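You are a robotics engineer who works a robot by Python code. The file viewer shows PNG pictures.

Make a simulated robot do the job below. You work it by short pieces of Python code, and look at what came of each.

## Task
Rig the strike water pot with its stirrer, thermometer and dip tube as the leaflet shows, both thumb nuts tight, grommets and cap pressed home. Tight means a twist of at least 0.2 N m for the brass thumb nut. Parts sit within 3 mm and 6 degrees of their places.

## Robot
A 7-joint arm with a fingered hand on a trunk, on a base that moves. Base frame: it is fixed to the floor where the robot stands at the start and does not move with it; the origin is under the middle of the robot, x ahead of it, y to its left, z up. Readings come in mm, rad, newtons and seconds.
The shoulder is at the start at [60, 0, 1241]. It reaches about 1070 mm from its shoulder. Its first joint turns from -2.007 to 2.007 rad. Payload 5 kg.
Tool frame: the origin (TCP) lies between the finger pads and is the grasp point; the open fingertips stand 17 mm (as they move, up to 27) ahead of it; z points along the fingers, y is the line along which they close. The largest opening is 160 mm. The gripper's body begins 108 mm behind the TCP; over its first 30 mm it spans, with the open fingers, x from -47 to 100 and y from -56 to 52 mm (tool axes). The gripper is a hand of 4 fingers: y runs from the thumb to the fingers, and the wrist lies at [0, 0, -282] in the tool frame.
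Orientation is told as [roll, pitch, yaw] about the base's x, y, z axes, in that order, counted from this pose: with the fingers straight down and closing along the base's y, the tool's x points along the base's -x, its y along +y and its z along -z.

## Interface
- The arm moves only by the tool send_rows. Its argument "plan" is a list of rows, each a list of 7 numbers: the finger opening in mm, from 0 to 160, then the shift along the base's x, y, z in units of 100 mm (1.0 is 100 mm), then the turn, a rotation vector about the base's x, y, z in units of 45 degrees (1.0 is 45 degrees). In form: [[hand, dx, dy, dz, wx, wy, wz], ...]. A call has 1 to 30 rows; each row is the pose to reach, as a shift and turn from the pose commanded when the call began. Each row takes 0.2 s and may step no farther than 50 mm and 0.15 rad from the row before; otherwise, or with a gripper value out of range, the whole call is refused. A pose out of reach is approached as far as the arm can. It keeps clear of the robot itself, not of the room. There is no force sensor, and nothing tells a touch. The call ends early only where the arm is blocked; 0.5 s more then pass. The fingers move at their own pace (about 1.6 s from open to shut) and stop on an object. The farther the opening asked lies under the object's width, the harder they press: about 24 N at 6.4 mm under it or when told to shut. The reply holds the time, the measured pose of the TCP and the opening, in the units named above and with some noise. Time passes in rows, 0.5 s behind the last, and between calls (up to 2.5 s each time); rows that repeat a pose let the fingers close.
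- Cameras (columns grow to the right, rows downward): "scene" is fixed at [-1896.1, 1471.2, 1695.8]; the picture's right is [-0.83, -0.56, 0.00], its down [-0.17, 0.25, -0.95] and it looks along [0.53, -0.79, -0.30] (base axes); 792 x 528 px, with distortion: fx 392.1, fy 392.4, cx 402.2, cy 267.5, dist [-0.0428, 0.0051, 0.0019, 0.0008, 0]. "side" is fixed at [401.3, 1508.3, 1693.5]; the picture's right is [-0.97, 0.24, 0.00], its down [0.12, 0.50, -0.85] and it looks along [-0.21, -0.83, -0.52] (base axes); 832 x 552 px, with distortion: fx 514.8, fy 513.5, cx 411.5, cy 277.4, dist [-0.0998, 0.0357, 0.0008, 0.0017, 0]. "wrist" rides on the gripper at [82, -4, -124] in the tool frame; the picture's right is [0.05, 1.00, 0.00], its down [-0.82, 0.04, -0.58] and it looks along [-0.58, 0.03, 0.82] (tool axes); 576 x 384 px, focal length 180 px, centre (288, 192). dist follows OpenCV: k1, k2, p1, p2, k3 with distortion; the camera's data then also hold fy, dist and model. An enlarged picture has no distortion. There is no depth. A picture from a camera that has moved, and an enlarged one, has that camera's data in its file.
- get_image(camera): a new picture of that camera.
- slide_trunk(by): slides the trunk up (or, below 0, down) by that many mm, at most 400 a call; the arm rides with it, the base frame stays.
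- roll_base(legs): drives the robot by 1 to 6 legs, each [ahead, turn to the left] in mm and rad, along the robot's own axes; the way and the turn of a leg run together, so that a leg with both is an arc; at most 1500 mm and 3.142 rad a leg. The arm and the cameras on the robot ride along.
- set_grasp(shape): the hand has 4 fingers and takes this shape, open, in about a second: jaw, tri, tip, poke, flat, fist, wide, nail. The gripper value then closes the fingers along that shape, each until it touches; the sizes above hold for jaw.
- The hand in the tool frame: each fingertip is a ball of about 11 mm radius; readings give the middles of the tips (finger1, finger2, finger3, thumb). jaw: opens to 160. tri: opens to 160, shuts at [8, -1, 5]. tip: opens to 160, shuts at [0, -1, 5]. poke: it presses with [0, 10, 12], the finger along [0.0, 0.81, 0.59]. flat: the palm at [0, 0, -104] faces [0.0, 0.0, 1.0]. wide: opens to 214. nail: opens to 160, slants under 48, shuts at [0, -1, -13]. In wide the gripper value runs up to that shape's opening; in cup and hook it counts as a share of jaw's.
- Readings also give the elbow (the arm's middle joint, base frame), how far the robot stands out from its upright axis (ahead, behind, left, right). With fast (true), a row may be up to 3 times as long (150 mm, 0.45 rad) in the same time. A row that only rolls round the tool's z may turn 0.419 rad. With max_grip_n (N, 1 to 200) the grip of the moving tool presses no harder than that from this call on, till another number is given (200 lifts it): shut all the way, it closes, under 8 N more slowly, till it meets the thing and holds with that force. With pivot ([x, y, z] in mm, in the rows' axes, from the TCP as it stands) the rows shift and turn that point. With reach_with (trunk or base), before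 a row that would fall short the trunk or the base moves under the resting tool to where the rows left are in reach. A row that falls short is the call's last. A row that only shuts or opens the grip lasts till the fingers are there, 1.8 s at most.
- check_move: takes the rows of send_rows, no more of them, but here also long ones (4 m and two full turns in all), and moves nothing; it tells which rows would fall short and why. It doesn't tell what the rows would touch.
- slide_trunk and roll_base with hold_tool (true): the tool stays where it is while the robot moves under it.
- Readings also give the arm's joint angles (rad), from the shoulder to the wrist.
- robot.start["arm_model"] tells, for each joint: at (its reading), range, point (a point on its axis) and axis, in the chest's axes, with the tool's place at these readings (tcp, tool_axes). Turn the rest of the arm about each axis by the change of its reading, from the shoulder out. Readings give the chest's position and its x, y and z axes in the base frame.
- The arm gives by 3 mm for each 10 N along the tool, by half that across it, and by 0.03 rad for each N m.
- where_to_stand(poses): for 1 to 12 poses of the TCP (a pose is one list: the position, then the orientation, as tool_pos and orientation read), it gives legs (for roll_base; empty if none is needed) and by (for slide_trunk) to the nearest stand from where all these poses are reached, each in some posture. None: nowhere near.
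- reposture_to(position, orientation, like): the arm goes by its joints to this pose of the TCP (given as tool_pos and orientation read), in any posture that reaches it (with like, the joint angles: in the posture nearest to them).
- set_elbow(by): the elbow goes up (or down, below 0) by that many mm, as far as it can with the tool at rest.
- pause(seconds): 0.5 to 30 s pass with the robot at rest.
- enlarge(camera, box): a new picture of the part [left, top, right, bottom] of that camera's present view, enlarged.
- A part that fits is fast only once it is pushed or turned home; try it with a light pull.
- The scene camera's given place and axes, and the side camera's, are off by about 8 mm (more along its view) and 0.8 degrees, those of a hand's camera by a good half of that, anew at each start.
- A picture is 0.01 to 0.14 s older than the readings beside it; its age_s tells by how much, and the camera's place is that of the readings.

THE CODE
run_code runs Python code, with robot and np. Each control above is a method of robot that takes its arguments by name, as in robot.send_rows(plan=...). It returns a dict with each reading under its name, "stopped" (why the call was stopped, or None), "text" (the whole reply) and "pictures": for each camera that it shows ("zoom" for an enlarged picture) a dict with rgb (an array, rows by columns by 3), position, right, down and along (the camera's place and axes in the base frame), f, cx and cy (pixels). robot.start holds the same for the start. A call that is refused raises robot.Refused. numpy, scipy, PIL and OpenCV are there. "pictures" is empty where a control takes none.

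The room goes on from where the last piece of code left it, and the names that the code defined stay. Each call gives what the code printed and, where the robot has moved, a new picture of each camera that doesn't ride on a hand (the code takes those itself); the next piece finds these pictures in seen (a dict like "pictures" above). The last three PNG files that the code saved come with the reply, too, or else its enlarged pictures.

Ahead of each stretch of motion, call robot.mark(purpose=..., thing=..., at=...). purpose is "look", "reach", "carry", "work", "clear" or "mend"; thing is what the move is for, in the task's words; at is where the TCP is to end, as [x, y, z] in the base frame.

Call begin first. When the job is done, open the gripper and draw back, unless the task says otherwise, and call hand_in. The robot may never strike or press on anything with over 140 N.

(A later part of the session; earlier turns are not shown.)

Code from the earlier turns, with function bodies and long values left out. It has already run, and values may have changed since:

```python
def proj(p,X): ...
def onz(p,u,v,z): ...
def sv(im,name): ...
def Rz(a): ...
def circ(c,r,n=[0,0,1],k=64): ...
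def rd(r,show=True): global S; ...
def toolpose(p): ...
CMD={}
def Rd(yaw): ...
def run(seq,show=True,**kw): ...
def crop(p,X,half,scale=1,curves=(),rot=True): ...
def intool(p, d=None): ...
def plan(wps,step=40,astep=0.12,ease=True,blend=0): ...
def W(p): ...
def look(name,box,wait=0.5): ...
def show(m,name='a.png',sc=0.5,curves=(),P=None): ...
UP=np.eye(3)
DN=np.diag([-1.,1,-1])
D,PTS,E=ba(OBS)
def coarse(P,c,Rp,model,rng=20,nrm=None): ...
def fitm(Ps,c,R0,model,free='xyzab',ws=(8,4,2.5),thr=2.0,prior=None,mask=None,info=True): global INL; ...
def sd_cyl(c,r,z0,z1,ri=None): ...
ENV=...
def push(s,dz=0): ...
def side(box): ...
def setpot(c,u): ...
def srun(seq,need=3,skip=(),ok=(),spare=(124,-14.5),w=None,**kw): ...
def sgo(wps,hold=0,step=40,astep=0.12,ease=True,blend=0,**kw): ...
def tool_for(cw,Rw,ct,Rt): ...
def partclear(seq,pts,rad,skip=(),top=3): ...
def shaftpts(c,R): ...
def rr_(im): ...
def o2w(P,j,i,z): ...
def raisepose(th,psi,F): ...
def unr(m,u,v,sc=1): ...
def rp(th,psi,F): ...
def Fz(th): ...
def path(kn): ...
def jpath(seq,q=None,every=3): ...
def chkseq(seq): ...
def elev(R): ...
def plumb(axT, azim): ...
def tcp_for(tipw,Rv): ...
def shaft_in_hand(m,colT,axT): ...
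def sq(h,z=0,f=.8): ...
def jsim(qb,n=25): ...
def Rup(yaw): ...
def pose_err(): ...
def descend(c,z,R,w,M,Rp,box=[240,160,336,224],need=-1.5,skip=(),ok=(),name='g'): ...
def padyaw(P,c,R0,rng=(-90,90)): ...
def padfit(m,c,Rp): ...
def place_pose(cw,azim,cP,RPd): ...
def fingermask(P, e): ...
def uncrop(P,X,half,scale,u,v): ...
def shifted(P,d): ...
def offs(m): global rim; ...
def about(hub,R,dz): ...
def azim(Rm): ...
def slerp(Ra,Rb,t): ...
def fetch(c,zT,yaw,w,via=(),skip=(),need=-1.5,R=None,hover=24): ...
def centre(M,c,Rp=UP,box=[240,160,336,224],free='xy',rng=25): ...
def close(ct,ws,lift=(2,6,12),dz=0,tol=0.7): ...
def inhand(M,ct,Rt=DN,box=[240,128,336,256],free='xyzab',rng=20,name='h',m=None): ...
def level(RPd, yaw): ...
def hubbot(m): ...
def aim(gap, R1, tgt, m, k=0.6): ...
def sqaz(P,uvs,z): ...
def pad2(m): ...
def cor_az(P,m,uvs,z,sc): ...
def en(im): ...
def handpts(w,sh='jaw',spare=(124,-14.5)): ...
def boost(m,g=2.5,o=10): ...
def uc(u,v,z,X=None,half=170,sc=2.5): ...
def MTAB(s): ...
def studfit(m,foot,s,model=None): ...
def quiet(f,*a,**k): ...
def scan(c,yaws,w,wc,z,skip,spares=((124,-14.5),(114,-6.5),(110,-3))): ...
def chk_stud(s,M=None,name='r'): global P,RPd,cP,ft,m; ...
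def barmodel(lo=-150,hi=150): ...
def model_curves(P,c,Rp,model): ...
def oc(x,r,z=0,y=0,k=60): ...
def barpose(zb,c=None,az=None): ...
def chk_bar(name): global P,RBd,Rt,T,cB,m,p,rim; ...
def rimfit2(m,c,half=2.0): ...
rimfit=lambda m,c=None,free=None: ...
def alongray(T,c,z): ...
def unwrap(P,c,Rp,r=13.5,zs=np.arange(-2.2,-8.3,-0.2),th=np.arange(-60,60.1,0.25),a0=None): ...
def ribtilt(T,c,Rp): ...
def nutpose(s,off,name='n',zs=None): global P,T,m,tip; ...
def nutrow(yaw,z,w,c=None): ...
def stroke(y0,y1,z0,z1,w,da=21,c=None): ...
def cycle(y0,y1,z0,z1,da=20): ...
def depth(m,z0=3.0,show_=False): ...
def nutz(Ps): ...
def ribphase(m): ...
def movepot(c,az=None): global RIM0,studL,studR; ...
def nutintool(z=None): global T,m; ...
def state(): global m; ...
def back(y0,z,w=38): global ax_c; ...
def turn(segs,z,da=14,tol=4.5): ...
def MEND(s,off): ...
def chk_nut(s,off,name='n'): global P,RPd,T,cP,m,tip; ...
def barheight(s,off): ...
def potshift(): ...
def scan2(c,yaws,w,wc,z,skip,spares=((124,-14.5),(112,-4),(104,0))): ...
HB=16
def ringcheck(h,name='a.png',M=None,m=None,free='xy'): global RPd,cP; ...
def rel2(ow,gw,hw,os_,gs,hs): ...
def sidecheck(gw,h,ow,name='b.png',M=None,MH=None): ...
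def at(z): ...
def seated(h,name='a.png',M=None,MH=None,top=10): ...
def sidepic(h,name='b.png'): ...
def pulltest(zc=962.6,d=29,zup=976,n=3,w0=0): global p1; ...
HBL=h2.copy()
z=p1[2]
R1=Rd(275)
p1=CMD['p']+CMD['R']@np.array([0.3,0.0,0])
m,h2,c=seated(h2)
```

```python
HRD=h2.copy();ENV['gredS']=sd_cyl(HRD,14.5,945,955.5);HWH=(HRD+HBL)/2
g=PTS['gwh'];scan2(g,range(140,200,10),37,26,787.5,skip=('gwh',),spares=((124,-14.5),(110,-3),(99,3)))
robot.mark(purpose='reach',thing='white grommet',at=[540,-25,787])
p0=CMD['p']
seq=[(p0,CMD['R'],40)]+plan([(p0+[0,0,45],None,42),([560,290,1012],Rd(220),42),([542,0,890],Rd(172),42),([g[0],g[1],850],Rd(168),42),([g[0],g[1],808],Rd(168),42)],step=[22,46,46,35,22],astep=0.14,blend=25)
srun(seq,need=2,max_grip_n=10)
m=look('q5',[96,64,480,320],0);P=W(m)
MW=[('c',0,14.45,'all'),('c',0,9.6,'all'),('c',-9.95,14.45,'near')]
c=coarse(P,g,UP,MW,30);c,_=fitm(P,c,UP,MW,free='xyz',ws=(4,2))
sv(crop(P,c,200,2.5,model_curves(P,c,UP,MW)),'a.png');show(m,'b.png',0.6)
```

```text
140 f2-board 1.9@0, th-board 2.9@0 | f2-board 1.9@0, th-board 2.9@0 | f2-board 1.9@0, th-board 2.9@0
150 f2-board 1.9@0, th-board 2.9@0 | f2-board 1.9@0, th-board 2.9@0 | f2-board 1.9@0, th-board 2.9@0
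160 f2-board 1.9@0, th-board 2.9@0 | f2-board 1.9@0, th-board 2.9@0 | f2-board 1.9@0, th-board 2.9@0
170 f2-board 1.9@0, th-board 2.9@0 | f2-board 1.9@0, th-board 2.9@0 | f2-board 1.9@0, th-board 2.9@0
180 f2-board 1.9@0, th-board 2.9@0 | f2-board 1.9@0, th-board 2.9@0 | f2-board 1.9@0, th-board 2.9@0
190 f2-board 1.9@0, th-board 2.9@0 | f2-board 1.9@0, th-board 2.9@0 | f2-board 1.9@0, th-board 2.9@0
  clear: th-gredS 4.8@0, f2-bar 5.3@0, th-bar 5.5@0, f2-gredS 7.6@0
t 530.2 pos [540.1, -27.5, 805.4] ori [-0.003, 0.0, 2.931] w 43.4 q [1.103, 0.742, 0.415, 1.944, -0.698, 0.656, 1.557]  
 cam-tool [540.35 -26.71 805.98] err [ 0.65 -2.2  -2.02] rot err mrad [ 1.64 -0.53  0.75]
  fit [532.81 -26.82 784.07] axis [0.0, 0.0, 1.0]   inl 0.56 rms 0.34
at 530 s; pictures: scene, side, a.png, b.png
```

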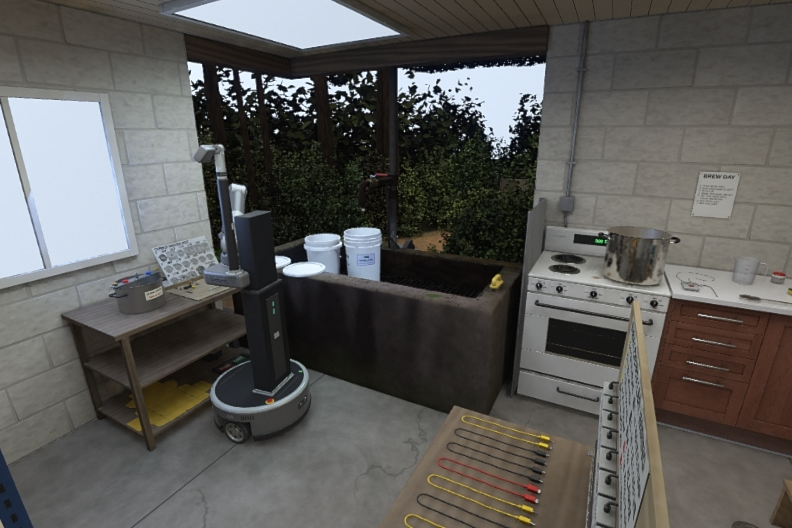

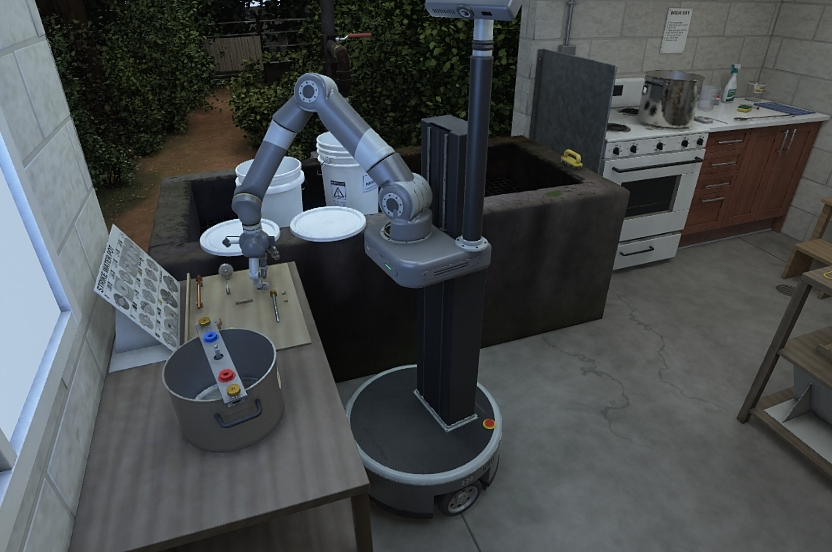

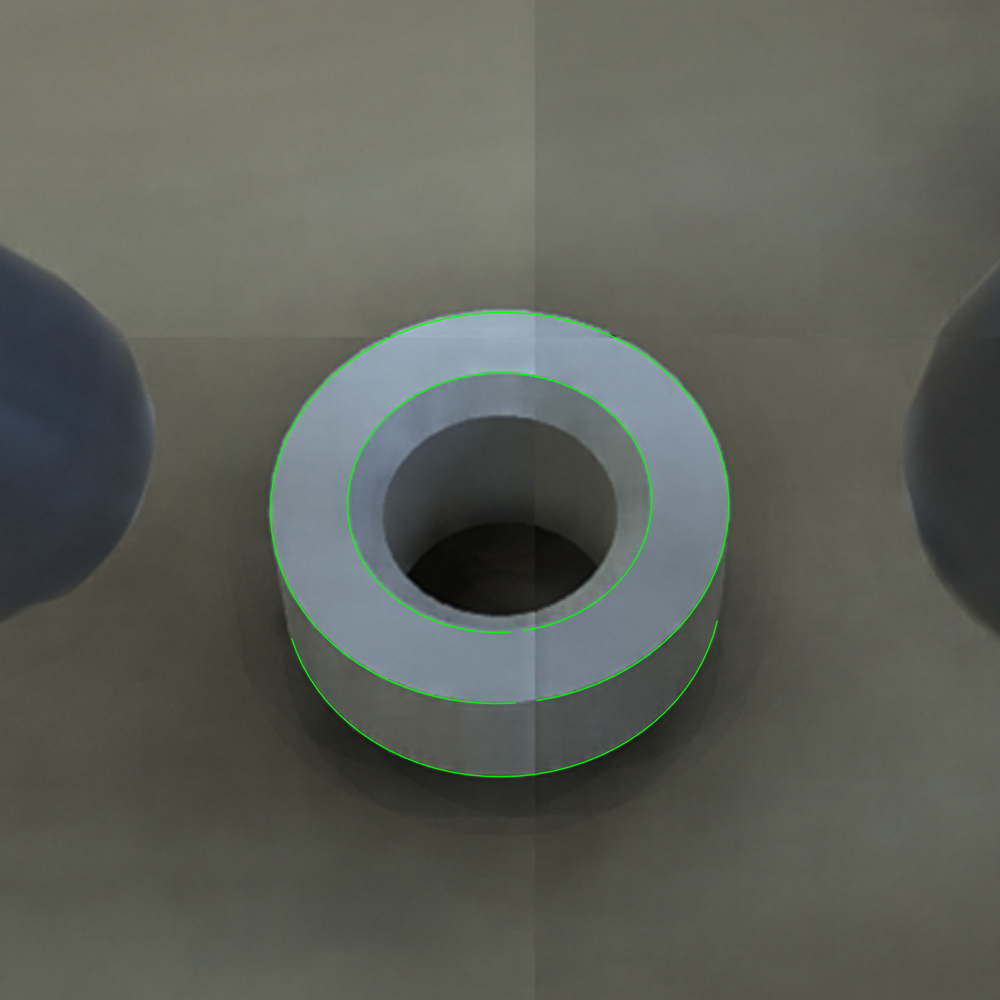

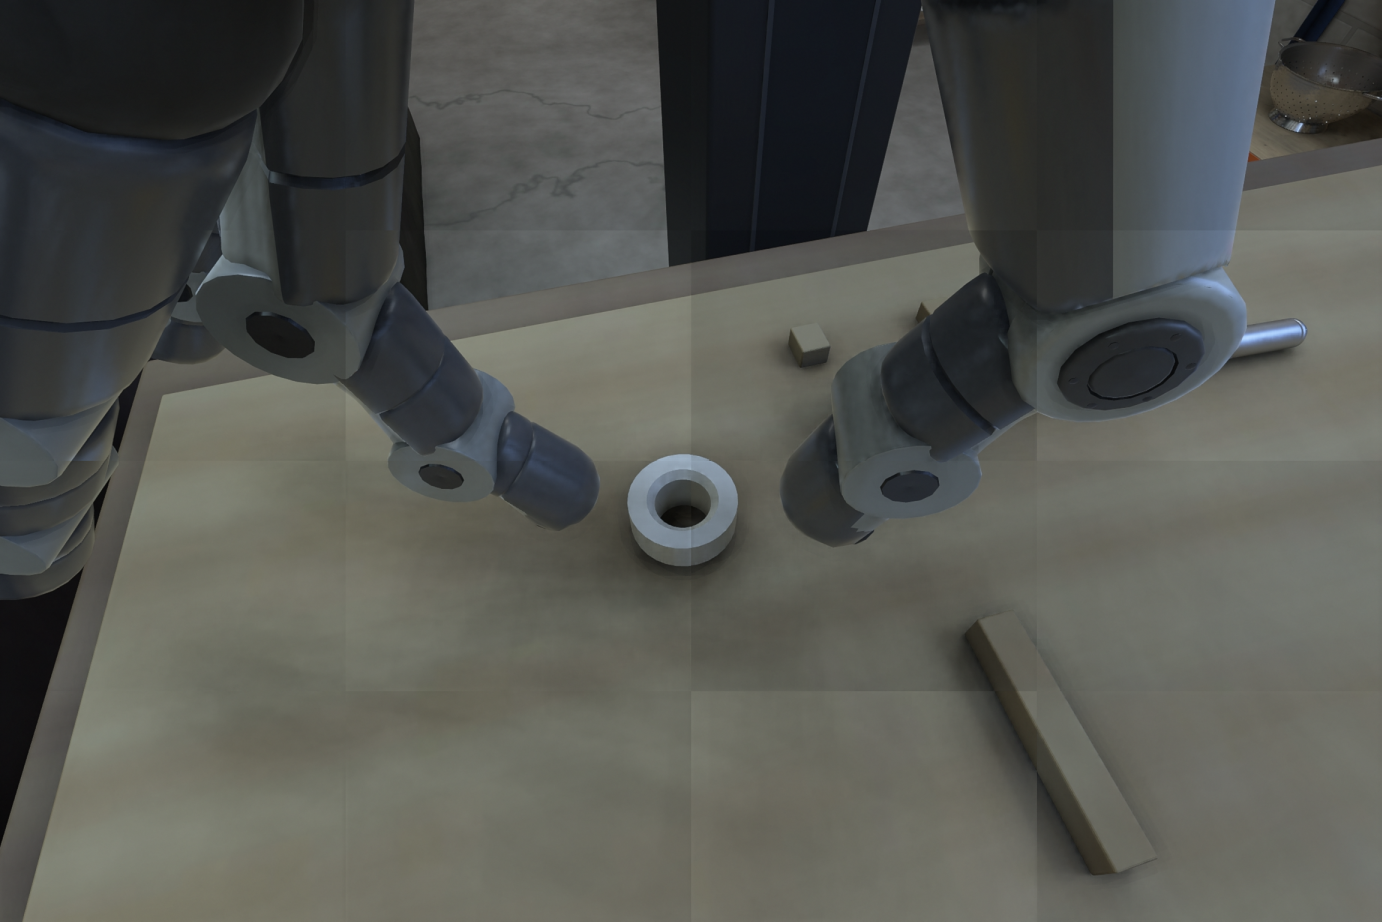

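```python
e=toolpose(m)[0]-CMD['p'];tg=c-CMD['R']@np.array([0,-1.0,2.6])-np.r_[0.6*e[:2],0.3*e[2]]
seq=plan([(tg+[0,0,12],None,38),(tg,None,37)],step=10);srun(seq,need=0.5,skip=('gwh',))
m,ct=centre(MW,c,box=[240,128,336,256],free='xyz');T=intool(m)
sv(crop(T,ct,190,2.5,model_curves(T,ct,DN,MW)),'a.png')
```

```text
clear: f2-board 1.7@3, th-board 2.7@3, f2-table 7.7@3, th-table 8.7@3
t 531.5 pos [531.9, -28.2, 787.2] ori [-0.003, 0.0, 2.933] w 36.6 q [1.103, 0.777, 0.401, 1.955, -0.73, 0.607, 1.6]  
 cam-tool [531.8  -27.61 785.61] err [-0.41 -1.13 -1.67] rot err mrad [ 1.16 -0.04  0.03]
  fit [-0.18 -1.21  1.38] axis [-0.0, -0.001, -1.0]   inl 0.58 rms 0.36
  tips [[30.2, 120.7, -11.0], [-0.2, 26.9, 6.2], [-30.0, 123.3, -12.8], [0.0, -31.0, 4.3]]
at 531 s; pictures: scene, side, a.png
```

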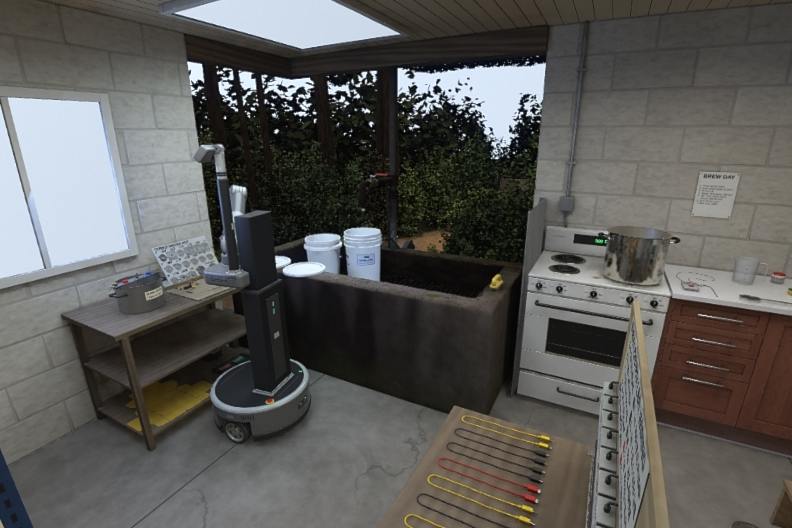

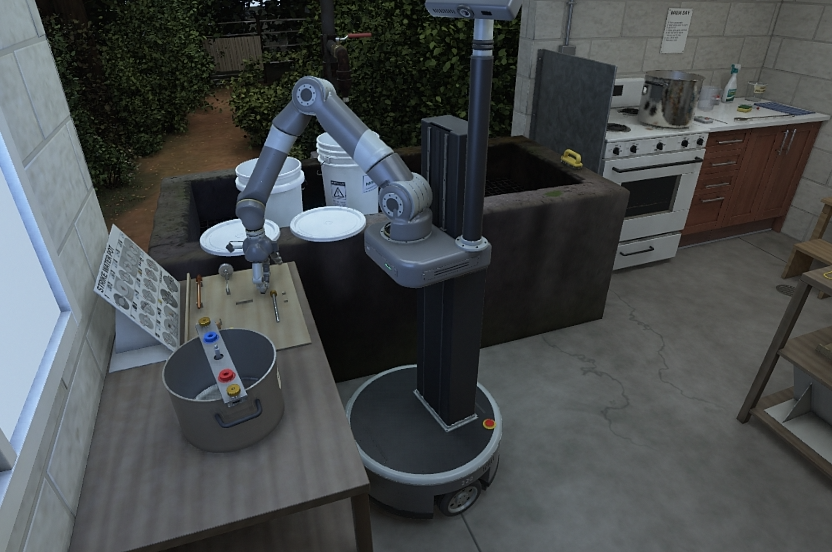

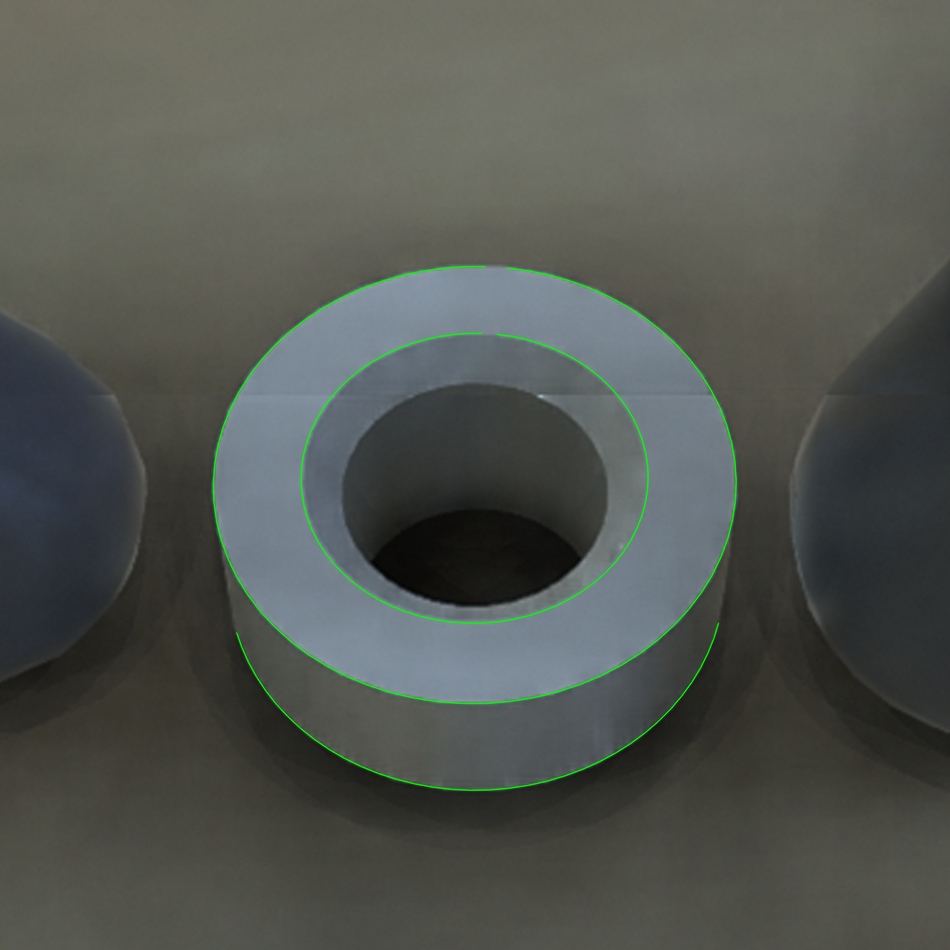

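```python
p1=CMD['p']+[0,0,1.0];run([(p1,CMD['R'],33),(p1,CMD['R'],18)],max_grip_n=10,show=False);print(S['width'],S['fingertips'])
m,cP,RPd=inhand(MW,ct);assert 24<S['width']<29 and RPd[2,2]<-0.995
ENV.pop('gwh');robot.mark(purpose='carry',thing='white grommet',at=[613,539,963])
R1=level(RPd,245);ph=np.r_[HWH[:2],979+22]-R1@(cP-HB*RPd[:,2])
seq=plan([(p1+[0,0,40],None,18),([545,60,930],Rd(182),18),([580,300,1030],Rd(215),18),(ph+[-2,-8,12],R1,18),(ph,R1,18)],step=[20,42,45,42,14],astep=0.14,blend=25)
srun(seq,need=2,spare=(99,3),w=26)
m=look('q6',[144,64,432,320],0);P=W(m)
m,cP,RPd=inhand(MW,cP,RPd,m=m);print('foot',hubbot(m))
sv(crop(P,np.r_[HWH[:2],975],230,2.5,[circ(HWH,11.2),circ(np.r_[HWH[:2],979],3.75)]),'a.png');show(m,'b.png',0.6)
```

```text
28.9 [[30.1, 105.3, -0.2], [-1.0, 22.0, 5.2], [-29.9, 108.1, -2.3], [0.1, -24.5, 3.5]]
  fit [-1.36 -0.86  1.37] axis [-0.007, 0.021, -1.0]   inl 0.46 rms 0.28
  clear: f2-board 11.3@0, th-board 12.3@0, f3-board 14.3@0, f1-board 14.3@0
t 537.2 pos [612.7, 542.3, 1015.9] ori [0.02, -0.004, -2.006] w 28.5 q [0.236, 0.745, 0.845, 1.452, -1.004, 1.424, 0.995]  
 cam-tool [ 611.66  542.41 1015.16] err [-2.41  1.73 -3.22] rot err mrad [3.21 0.97 1.46]
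  fit [-1.18 -0.71  1.41] axis [-0.005, 0.019, -1.0]   inl 0.44 rms 0.30
foot [610.54 541.62 997.74]
at 537 s; pictures: scene, side, a.png, b.png
```

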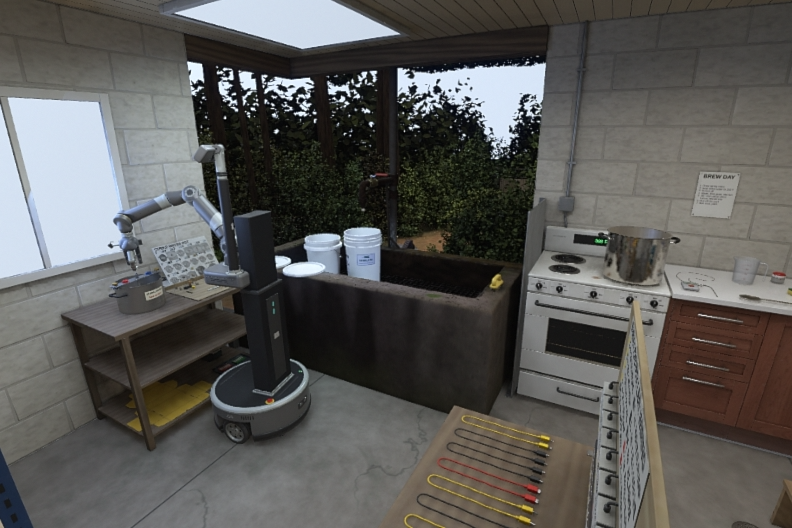

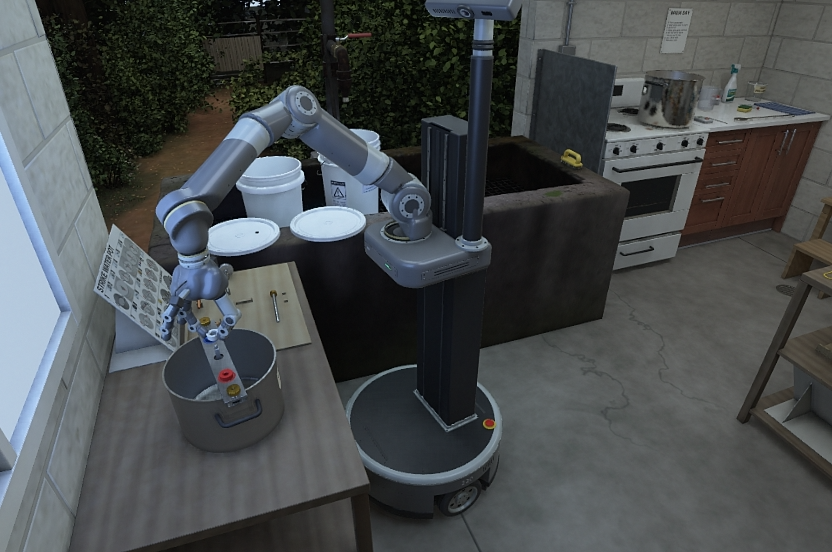

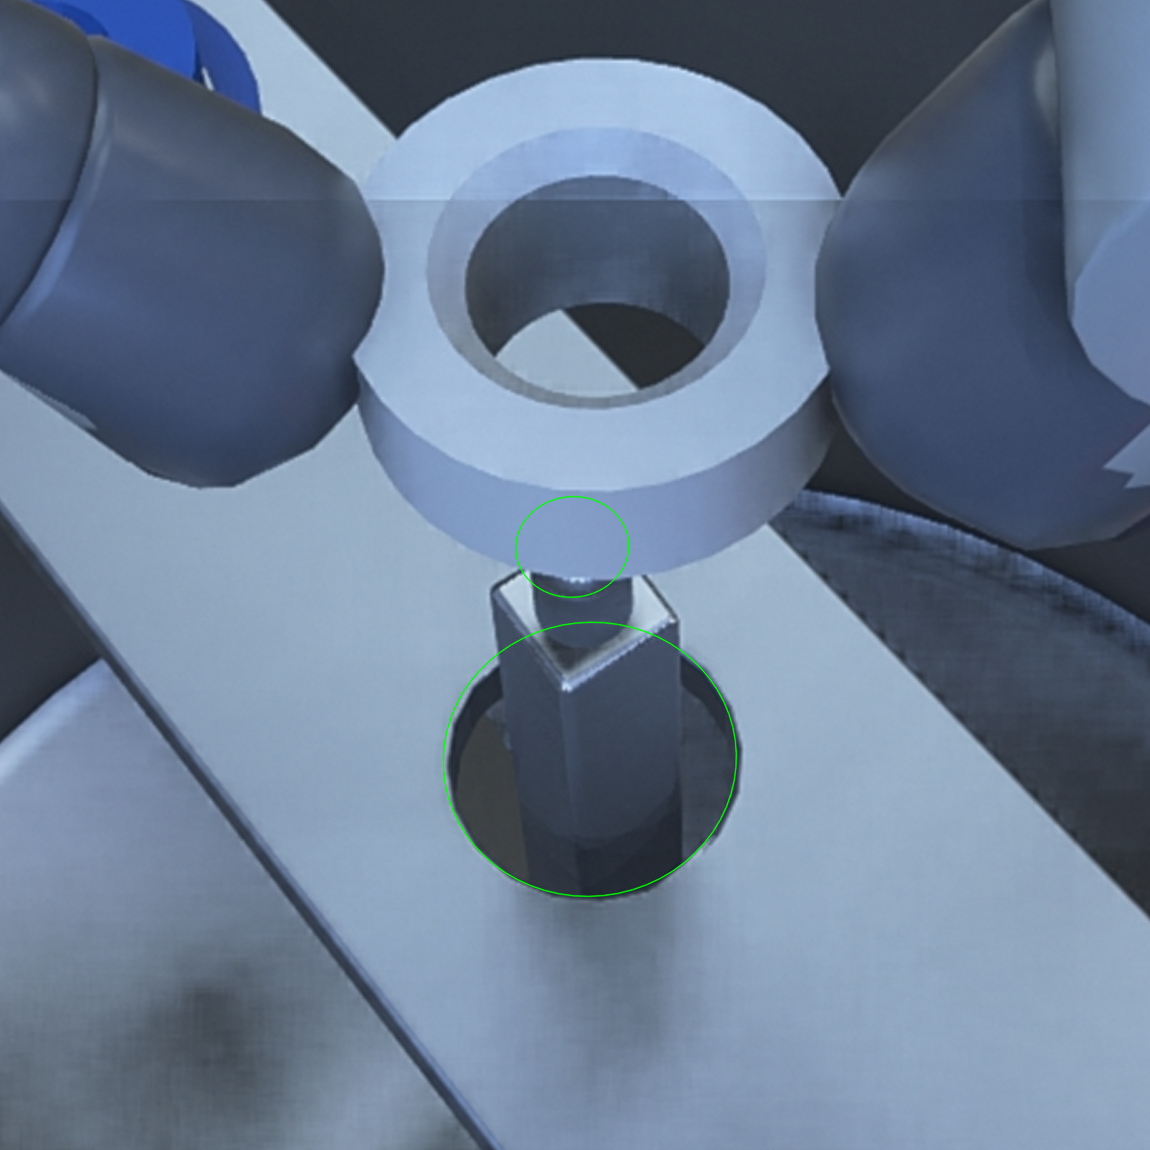

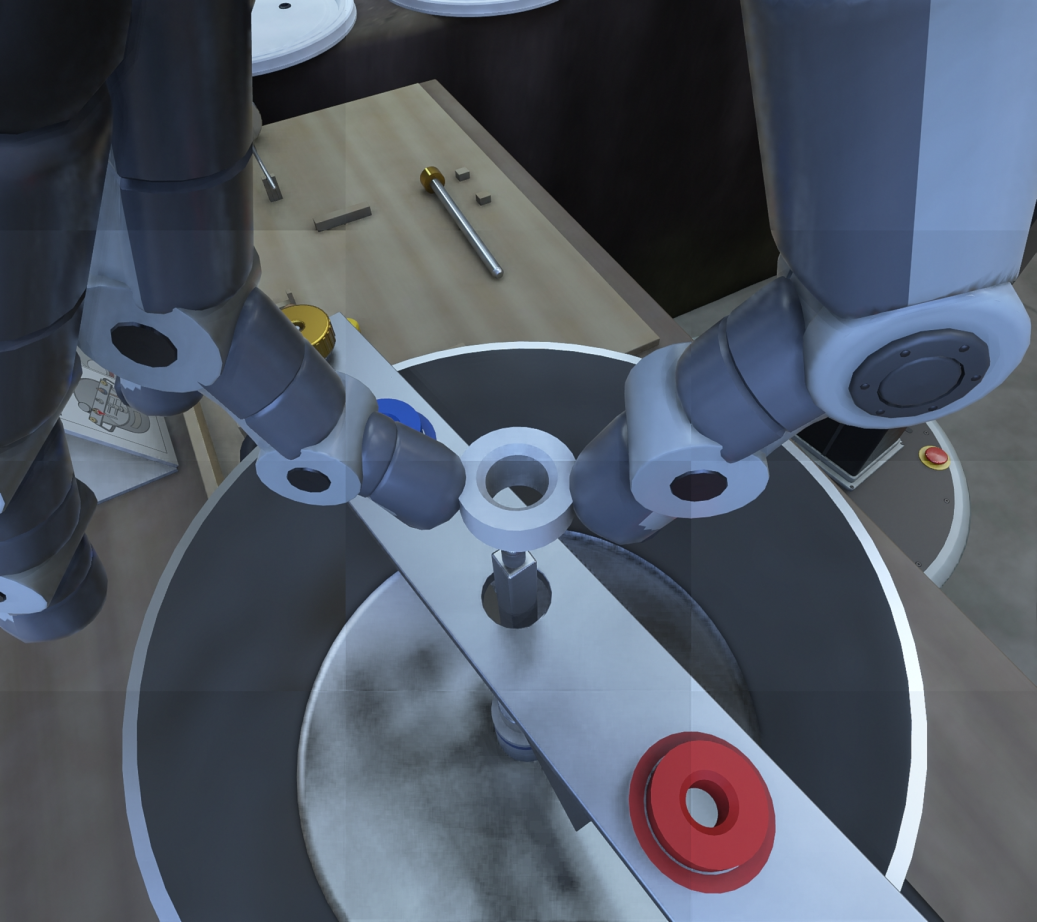

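```python
X0=np.r_[HWH[:2],975];cs=[uc(u,v,969,X0,230,2.5) for u,v in((491,595),(567,691),(680,622))];print(cs,(cs[0]+cs[2])/2,np.linalg.norm(cs[0]-cs[2]),[np.degrees(np.arctan2(*(cs[i+1]-cs[i])[1::-1])) for i in(0,1)])
MHOLE=[('c',0,11.3,'all')]
hw,_=fitm(P,HWH,UP,MHOLE,free='xy',ws=(4,2))
MSQ=[('q',-22,-1,5.0),('e',0,5.0)]
sq0=(cs[0]+cs[2])/2;sq1,Rs=fitm(P,sq0,Rz(103),MSQ,free='xyc',ws=(3,2));print('shaft-hole',sq1-hw)
p,Rt=toolpose(m);gw=p+Rt@cP
MWF=MW+[('c',-2.1,7.5,'all'),('c',-16,7.5,'far')]
sv(crop(P,X0,230,2.5,model_curves(P,sq1,Rs,MSQ)+model_curves(P,hw,UP,MHOLE)+model_curves(P,gw,Rt@RPd,MWF)),'a.png')
u,v=proj(side([0,0,832,552]),X0);Z=side([u-69,v-46,u+70,v+46])
hs,_=fitm(Z,coarse(Z,hw,UP,MHOLE,10),UP,MHOLE,free='xy',ws=(3,2));gs,_=fitm(Z,coarse(Z,gw+hs-hw,UP,MW,8),UP,MW,free='xy',ws=(3,2))
ss,_=fitm(Z,sq1+hs-hw,Rs,MSQ,free='xy',ws=(3,2))
print('grommet-hole');rel2(P['position'],gw,hw,Z['position'],gs,hs);print('square-hole');rel2(P['position'],sq1,hw,Z['position'],ss,hs);print(gw-hw)
sv(crop(boost(Z,1.5),X0+[0,0,5],90,6,model_curves(Z,ss,Rs,MSQ)+model_curves(Z,hs,UP,MHOLE)+model_curves(Z,gs,UP,MW),rot=False),'b.png')
```

```text
[array([617.69, 536.03, 969.  ]), array([615.53, 544.86, 969.  ]), array([606.41, 543.12, 969.  ])] [612.05 539.58 969.  ] 13.324259425028682 [np.float64(103.79235361344111), np.float64(-169.20444364512812)]
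  fit [612.5  540.01 945.4 ] axis [0.0, 0.0, 1.0]   inl 0.38 rms 0.37
  fit [610.78 535.37 969.  ] axis [0.0, 0.0, 1.0] xaxis [-0.217, 0.976, 0.0] inl 0.23 rms 0.30
shaft-hole [-1.73 -4.64 23.6 ]
  fit [614.43 539.33 945.4 ] axis [0.0, 0.0, 1.0]   inl 0.64 rms 0.41
  fit [ 612.52  539.57 1013.74] axis [0.0, 0.0, 1.0]   inl 0.60 rms 0.33
  fit [612.95 535.3  969.  ] axis [0.0, 0.0, 1.0]   inl 0.22 rms 0.28
grommet-hole
  relative [-2.02  1.95 69.28] miss [np.float64(0.32), np.float64(0.32)]
square-hole
  relative [-1.57 -4.63 23.32] miss [np.float64(0.24), np.float64(0.24)]
[-1.97  1.61 68.34]
at 537 s; pictures: a.png, b.png
```

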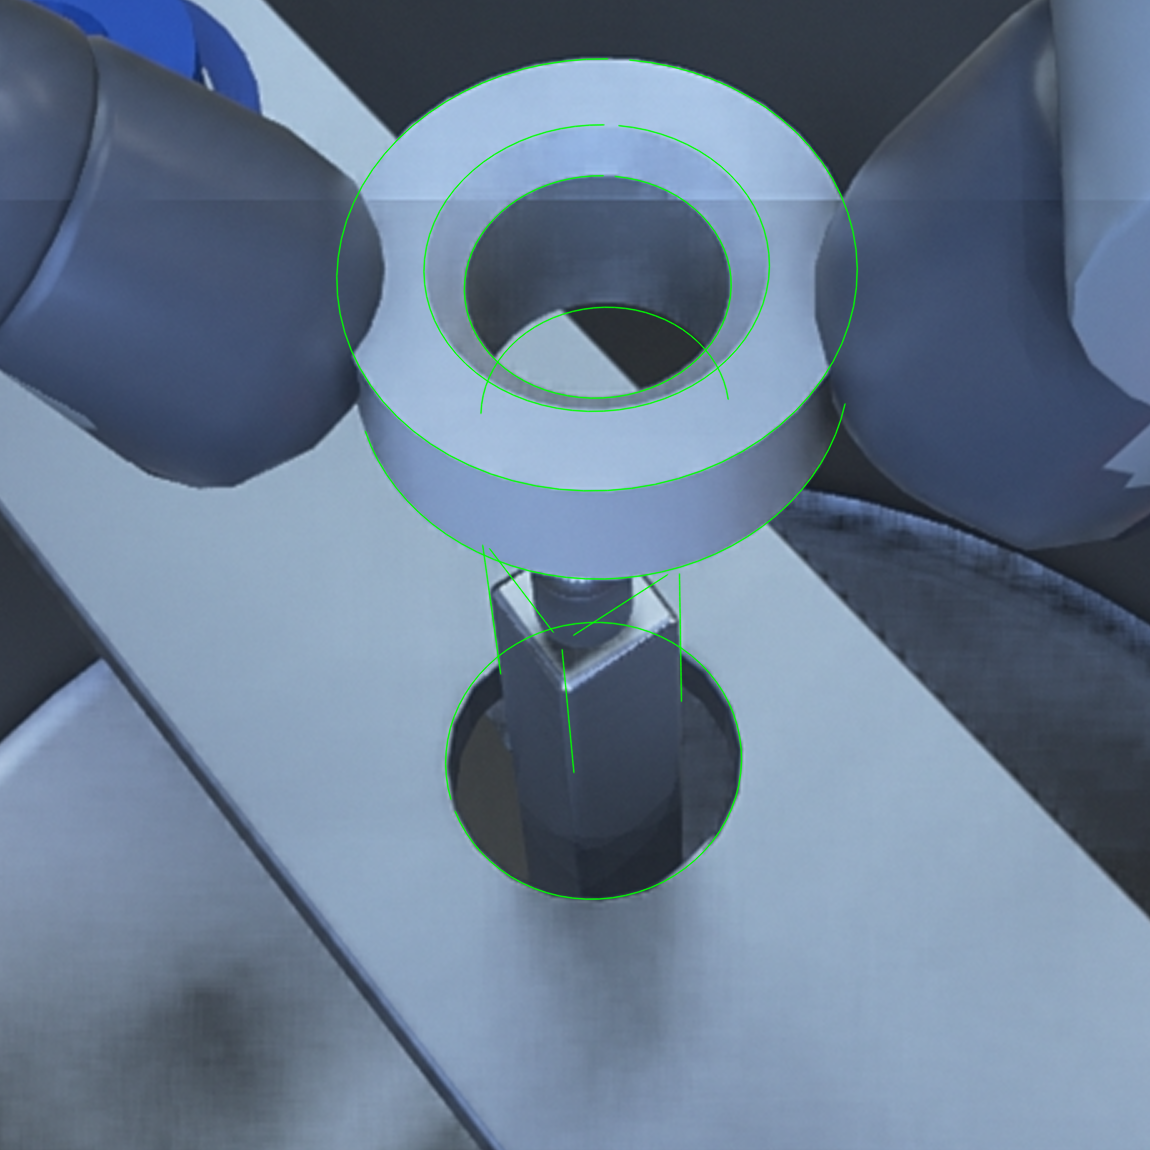

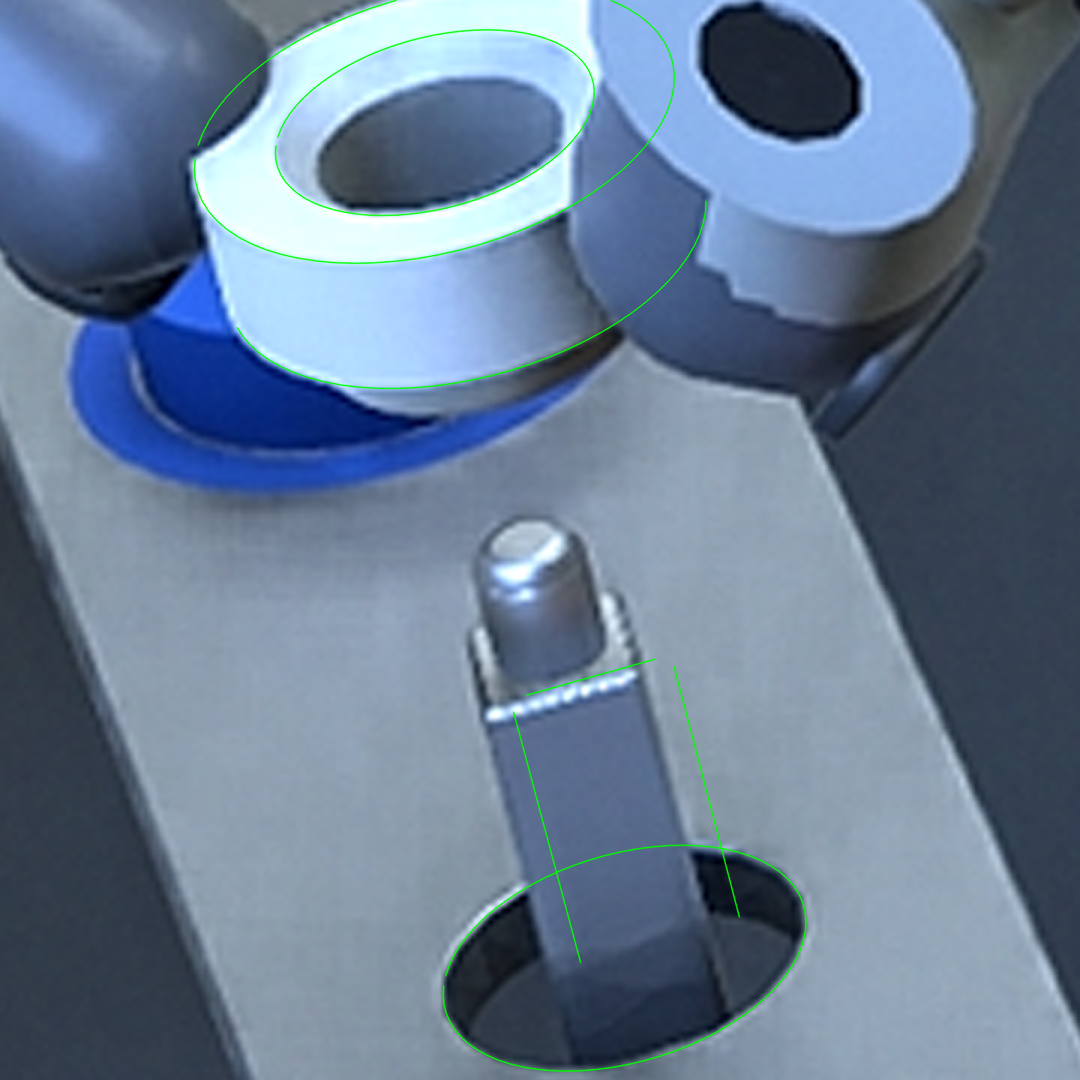

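```python
def uz(Z,X,half,sc,x,y,z):
    cu,cv=proj(Z,X);return onz(Z,int(cu-half)+(x+.5)/sc,int(cv-half)+(y+.5)/sc,z)
ss=uz(Z,X0+[0,0,5],90,6,553,655,969);d=rel2(P['position'],sq0,hw,Z['position'],ss,hs)
tip=uz(Z,X0+[0,0,5],90,6,527,541,979);print('tip (side, z 979)-hole',tip-hs)
sv(crop(boost(Z,1.5),X0+[0,0,5],90,6,model_curves(Z,hs+d,Rs,sq(5)+[('q',-22,-1,5.0),('c',10,2.3,'all'),('c',0,3.75,'near')]),rot=False),'b.png')
```

```text
relative [-0.37  0.22 25.18] miss [np.float64(0.19), np.float64(0.19)]
tip (side, z 979)-hole [-0.48 -1.21 33.6 ]
at 537 s; pictures: b.png
```

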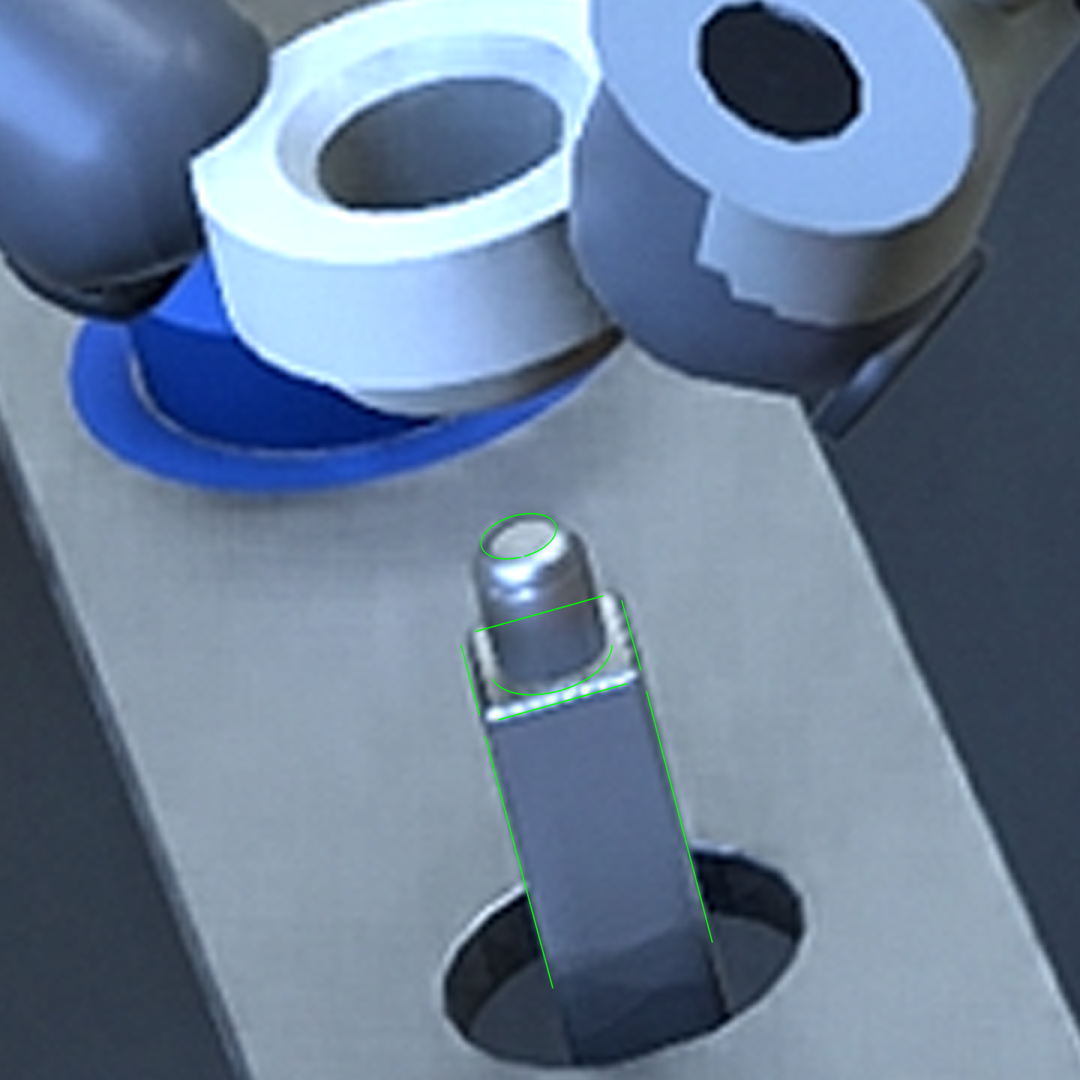

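```python
MW=[('c',0,14.4,'all'),('c',0,9.4,'all'),('c',-2.05,7.45,'all'),('c',-9.95,14.4,'near')]
m,cP,RPd=inhand(MW,cP,RPd,m=m)
R1=level(RPd,245);tg=hw+[-0.4,0.2,25.2];pa=aim(3,R1,tg,m,0.6)
srun(plan([(pa+[0,0,12],R1,18),(pa,R1,18)],step=9),need=1,spare=(99,3),w=26)
def whcheck(hw,free='xy'):
    global cP,RPd,P
    m=look('h',[240,128,336,256],0);P=W(m);MH=[('c',0,11.3,(-100,100))]
    h,_=fitm(P,coarse(P,hw,UP,MH,18),UP,MH,free=free,ws=(4,2));m,cP,RPd=inhand(MW,cP,RPd,m=m,rng=6);p,Rt=toolpose(m);gw=p+Rt@cP
    print('foot-hole',hubbot(m)-h,'axis',(Rt@RPd)[:,2].round(3))
    sv(crop(P,gw-[0,0,10],220,2.5,model_curves(P,h,UP,MH)+model_curves(P,gw,Rt@RPd,MW)+[circ(h+[-0.4,0.2,35],2.3)]),'a.png')
    u,v=proj(side([0,0,832,552]),gw);Z=side([u-69,v-46,u+70,v+46])
    hs,_=fitm(Z,coarse(Z,h,UP,MH,10),UP,MH,free='xy',ws=(3,2));gs,_=fitm(Z,coarse(Z,gw+hs-h,UP,MW,8),UP,MW,free='xy',ws=(3,2));d=rel2(P['position'],gw,h,Z['position'],gs,hs)
    sv(crop(boost(Z,1.3),gw-[0,0,20],80,6,model_curves(Z,hs,UP,MH)+model_curves(Z,gs,UP,MW),rot=False),'b.png');return m,h,d
m,hw,d=whcheck(hw)
```

```text
fit [-0.95 -0.71  1.06] axis [-0.002, 0.018, -1.0]   inl 0.77 rms 0.18
  clear: th-shaft 6.3@4, f2-shaft 7.8@4, f2-bar 29.1@4, th-bar 29.2@4
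t 538.6 pos [616.2, 538.9, 990.7] ori [0.02, -0.004, -2.006] w 28.5 q [0.246, 0.778, 0.85, 1.475, -1.023, 1.379, 1.031]  
 cam-tool [615.42 539.75 989.62] err [ 0.85  0.01 -1.05] rot err mrad [-2.18 -1.16  1.05]
  fit [614.13 541.02 945.4 ] axis [0.0, 0.0, 1.0]   inl 0.50 rms 0.33
  fit [-0.93 -0.72  1.03] axis [-0.003, 0.018, -1.0]   inl 0.77 rms 0.20
foot-hole [ 0.28 -1.86 27.18] axis [-0.  0.  1.]
  fit [614.46 539.05 945.4 ] axis [0.0, 0.0, 1.0]   inl 0.87 rms 0.22
  fit [615.17 535.64 988.58] axis [0.0, 0.0, 1.0]   inl 0.65 rms 0.21
  relative [ 0.4  -1.1  44.64] miss [np.float64(0.25), np.float64(0.25)]
at 539 s; pictures: scene, side, a.png, b.png
```

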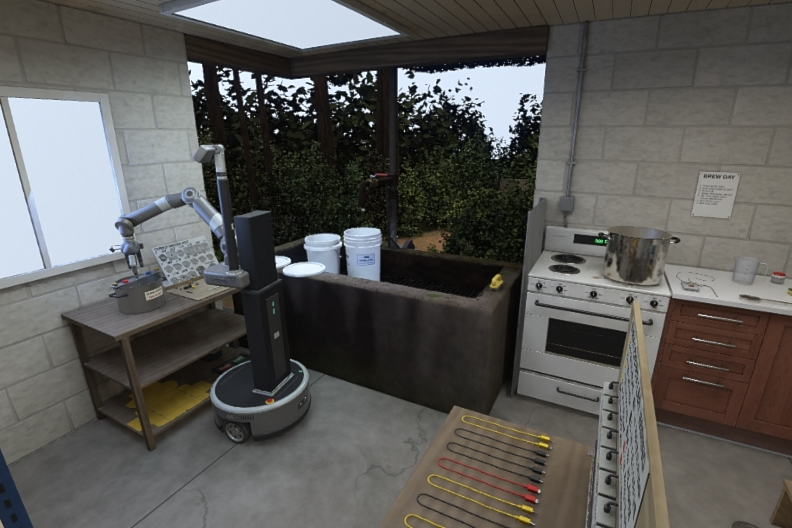

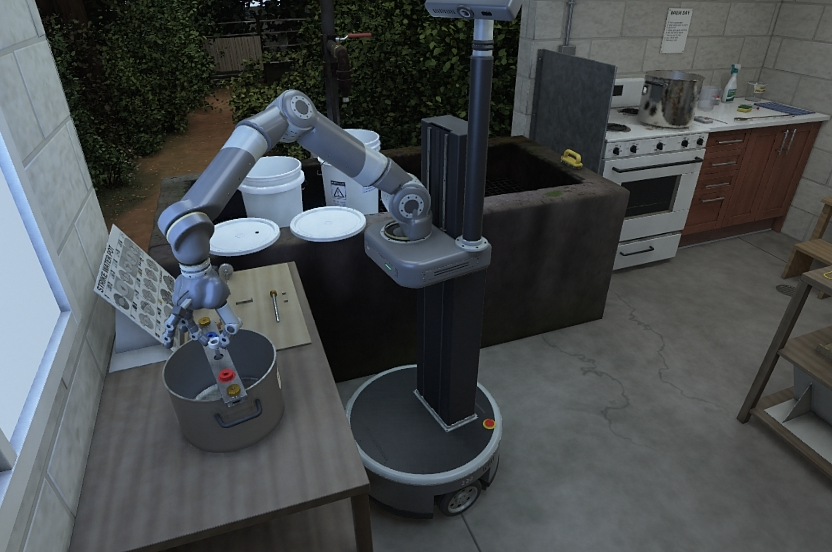

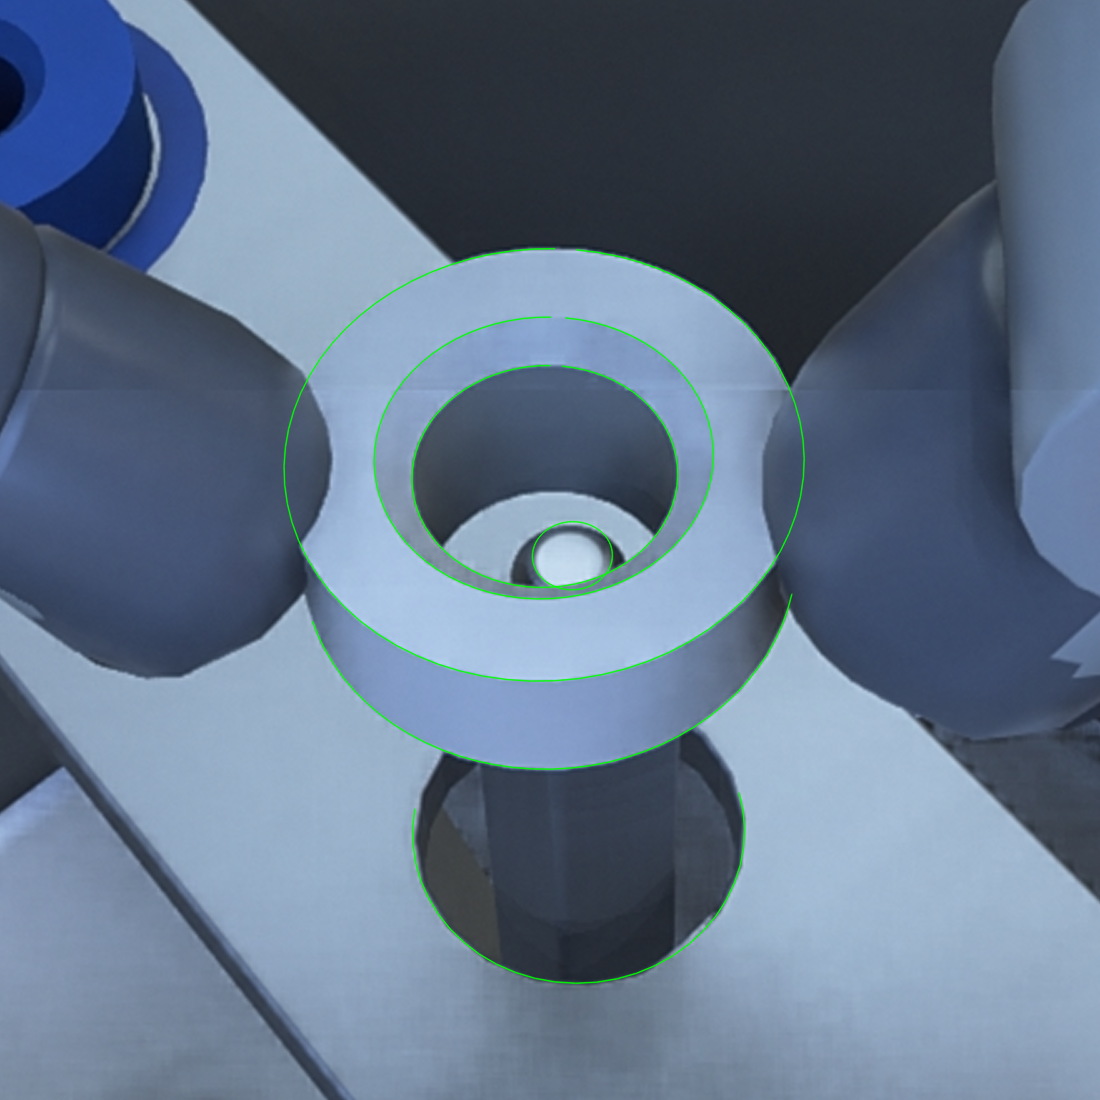

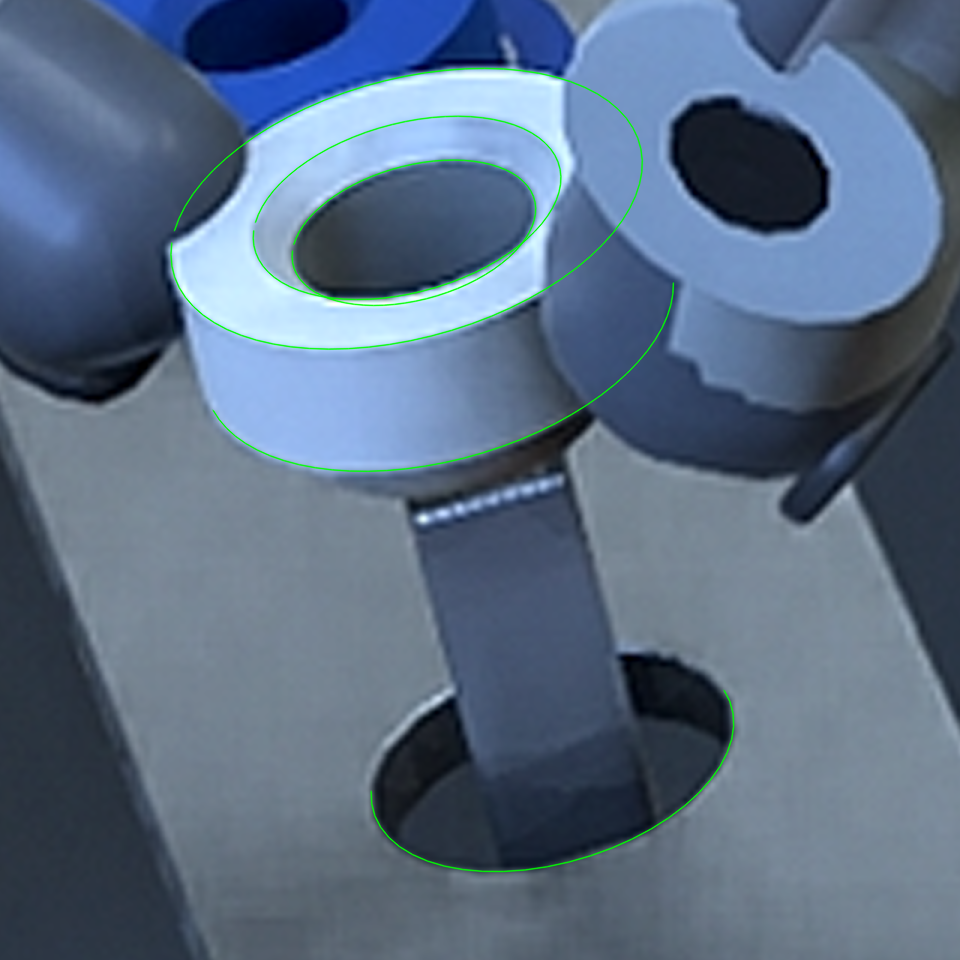

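```python
p1=CMD['p']+[-0.6,1.45,0];R1=CMD['R'];z=p1[2]
run([(at(z-1),R1,18),(at(z-2.5),R1,18),(at(z-5),R1,18),(at(z-7),R1,18)])
m,hw,d=whcheck(hw)
```

```text
t 539.5 pos [614.1, 541.2, 985.3] ori [0.02, -0.004, -2.006] w 28.5 q [0.241, 0.785, 0.845, 1.478, -1.025, 1.367, 1.044]  
 cam-tool [613.5  542.21 984.04] err [-0.48  1.03  0.37] rot err mrad [-1.25 -1.54  2.71]
  fit [613.25 541.21 945.4 ] axis [0.0, 0.0, 1.0]   inl 0.60 rms 0.38
  fit [-0.92 -0.72  1.02] axis [-0.004, 0.018, -1.0]   inl 0.80 rms 0.25
foot-hole [-0.75  0.46 21.61] axis [-0. -0.  1.]
  fit [614.49 539.07 945.4 ] axis [0.0, 0.0, 1.0]   inl 0.80 rms 0.27
  fit [614.05 538.47 983.01] axis [0.0, 0.0, 1.0]   inl 0.63 rms 0.21
  relative [-0.67  0.99 38.65] miss [np.float64(0.15), np.float64(0.15)]
at 540 s; pictures: scene, side, a.png, b.png
```

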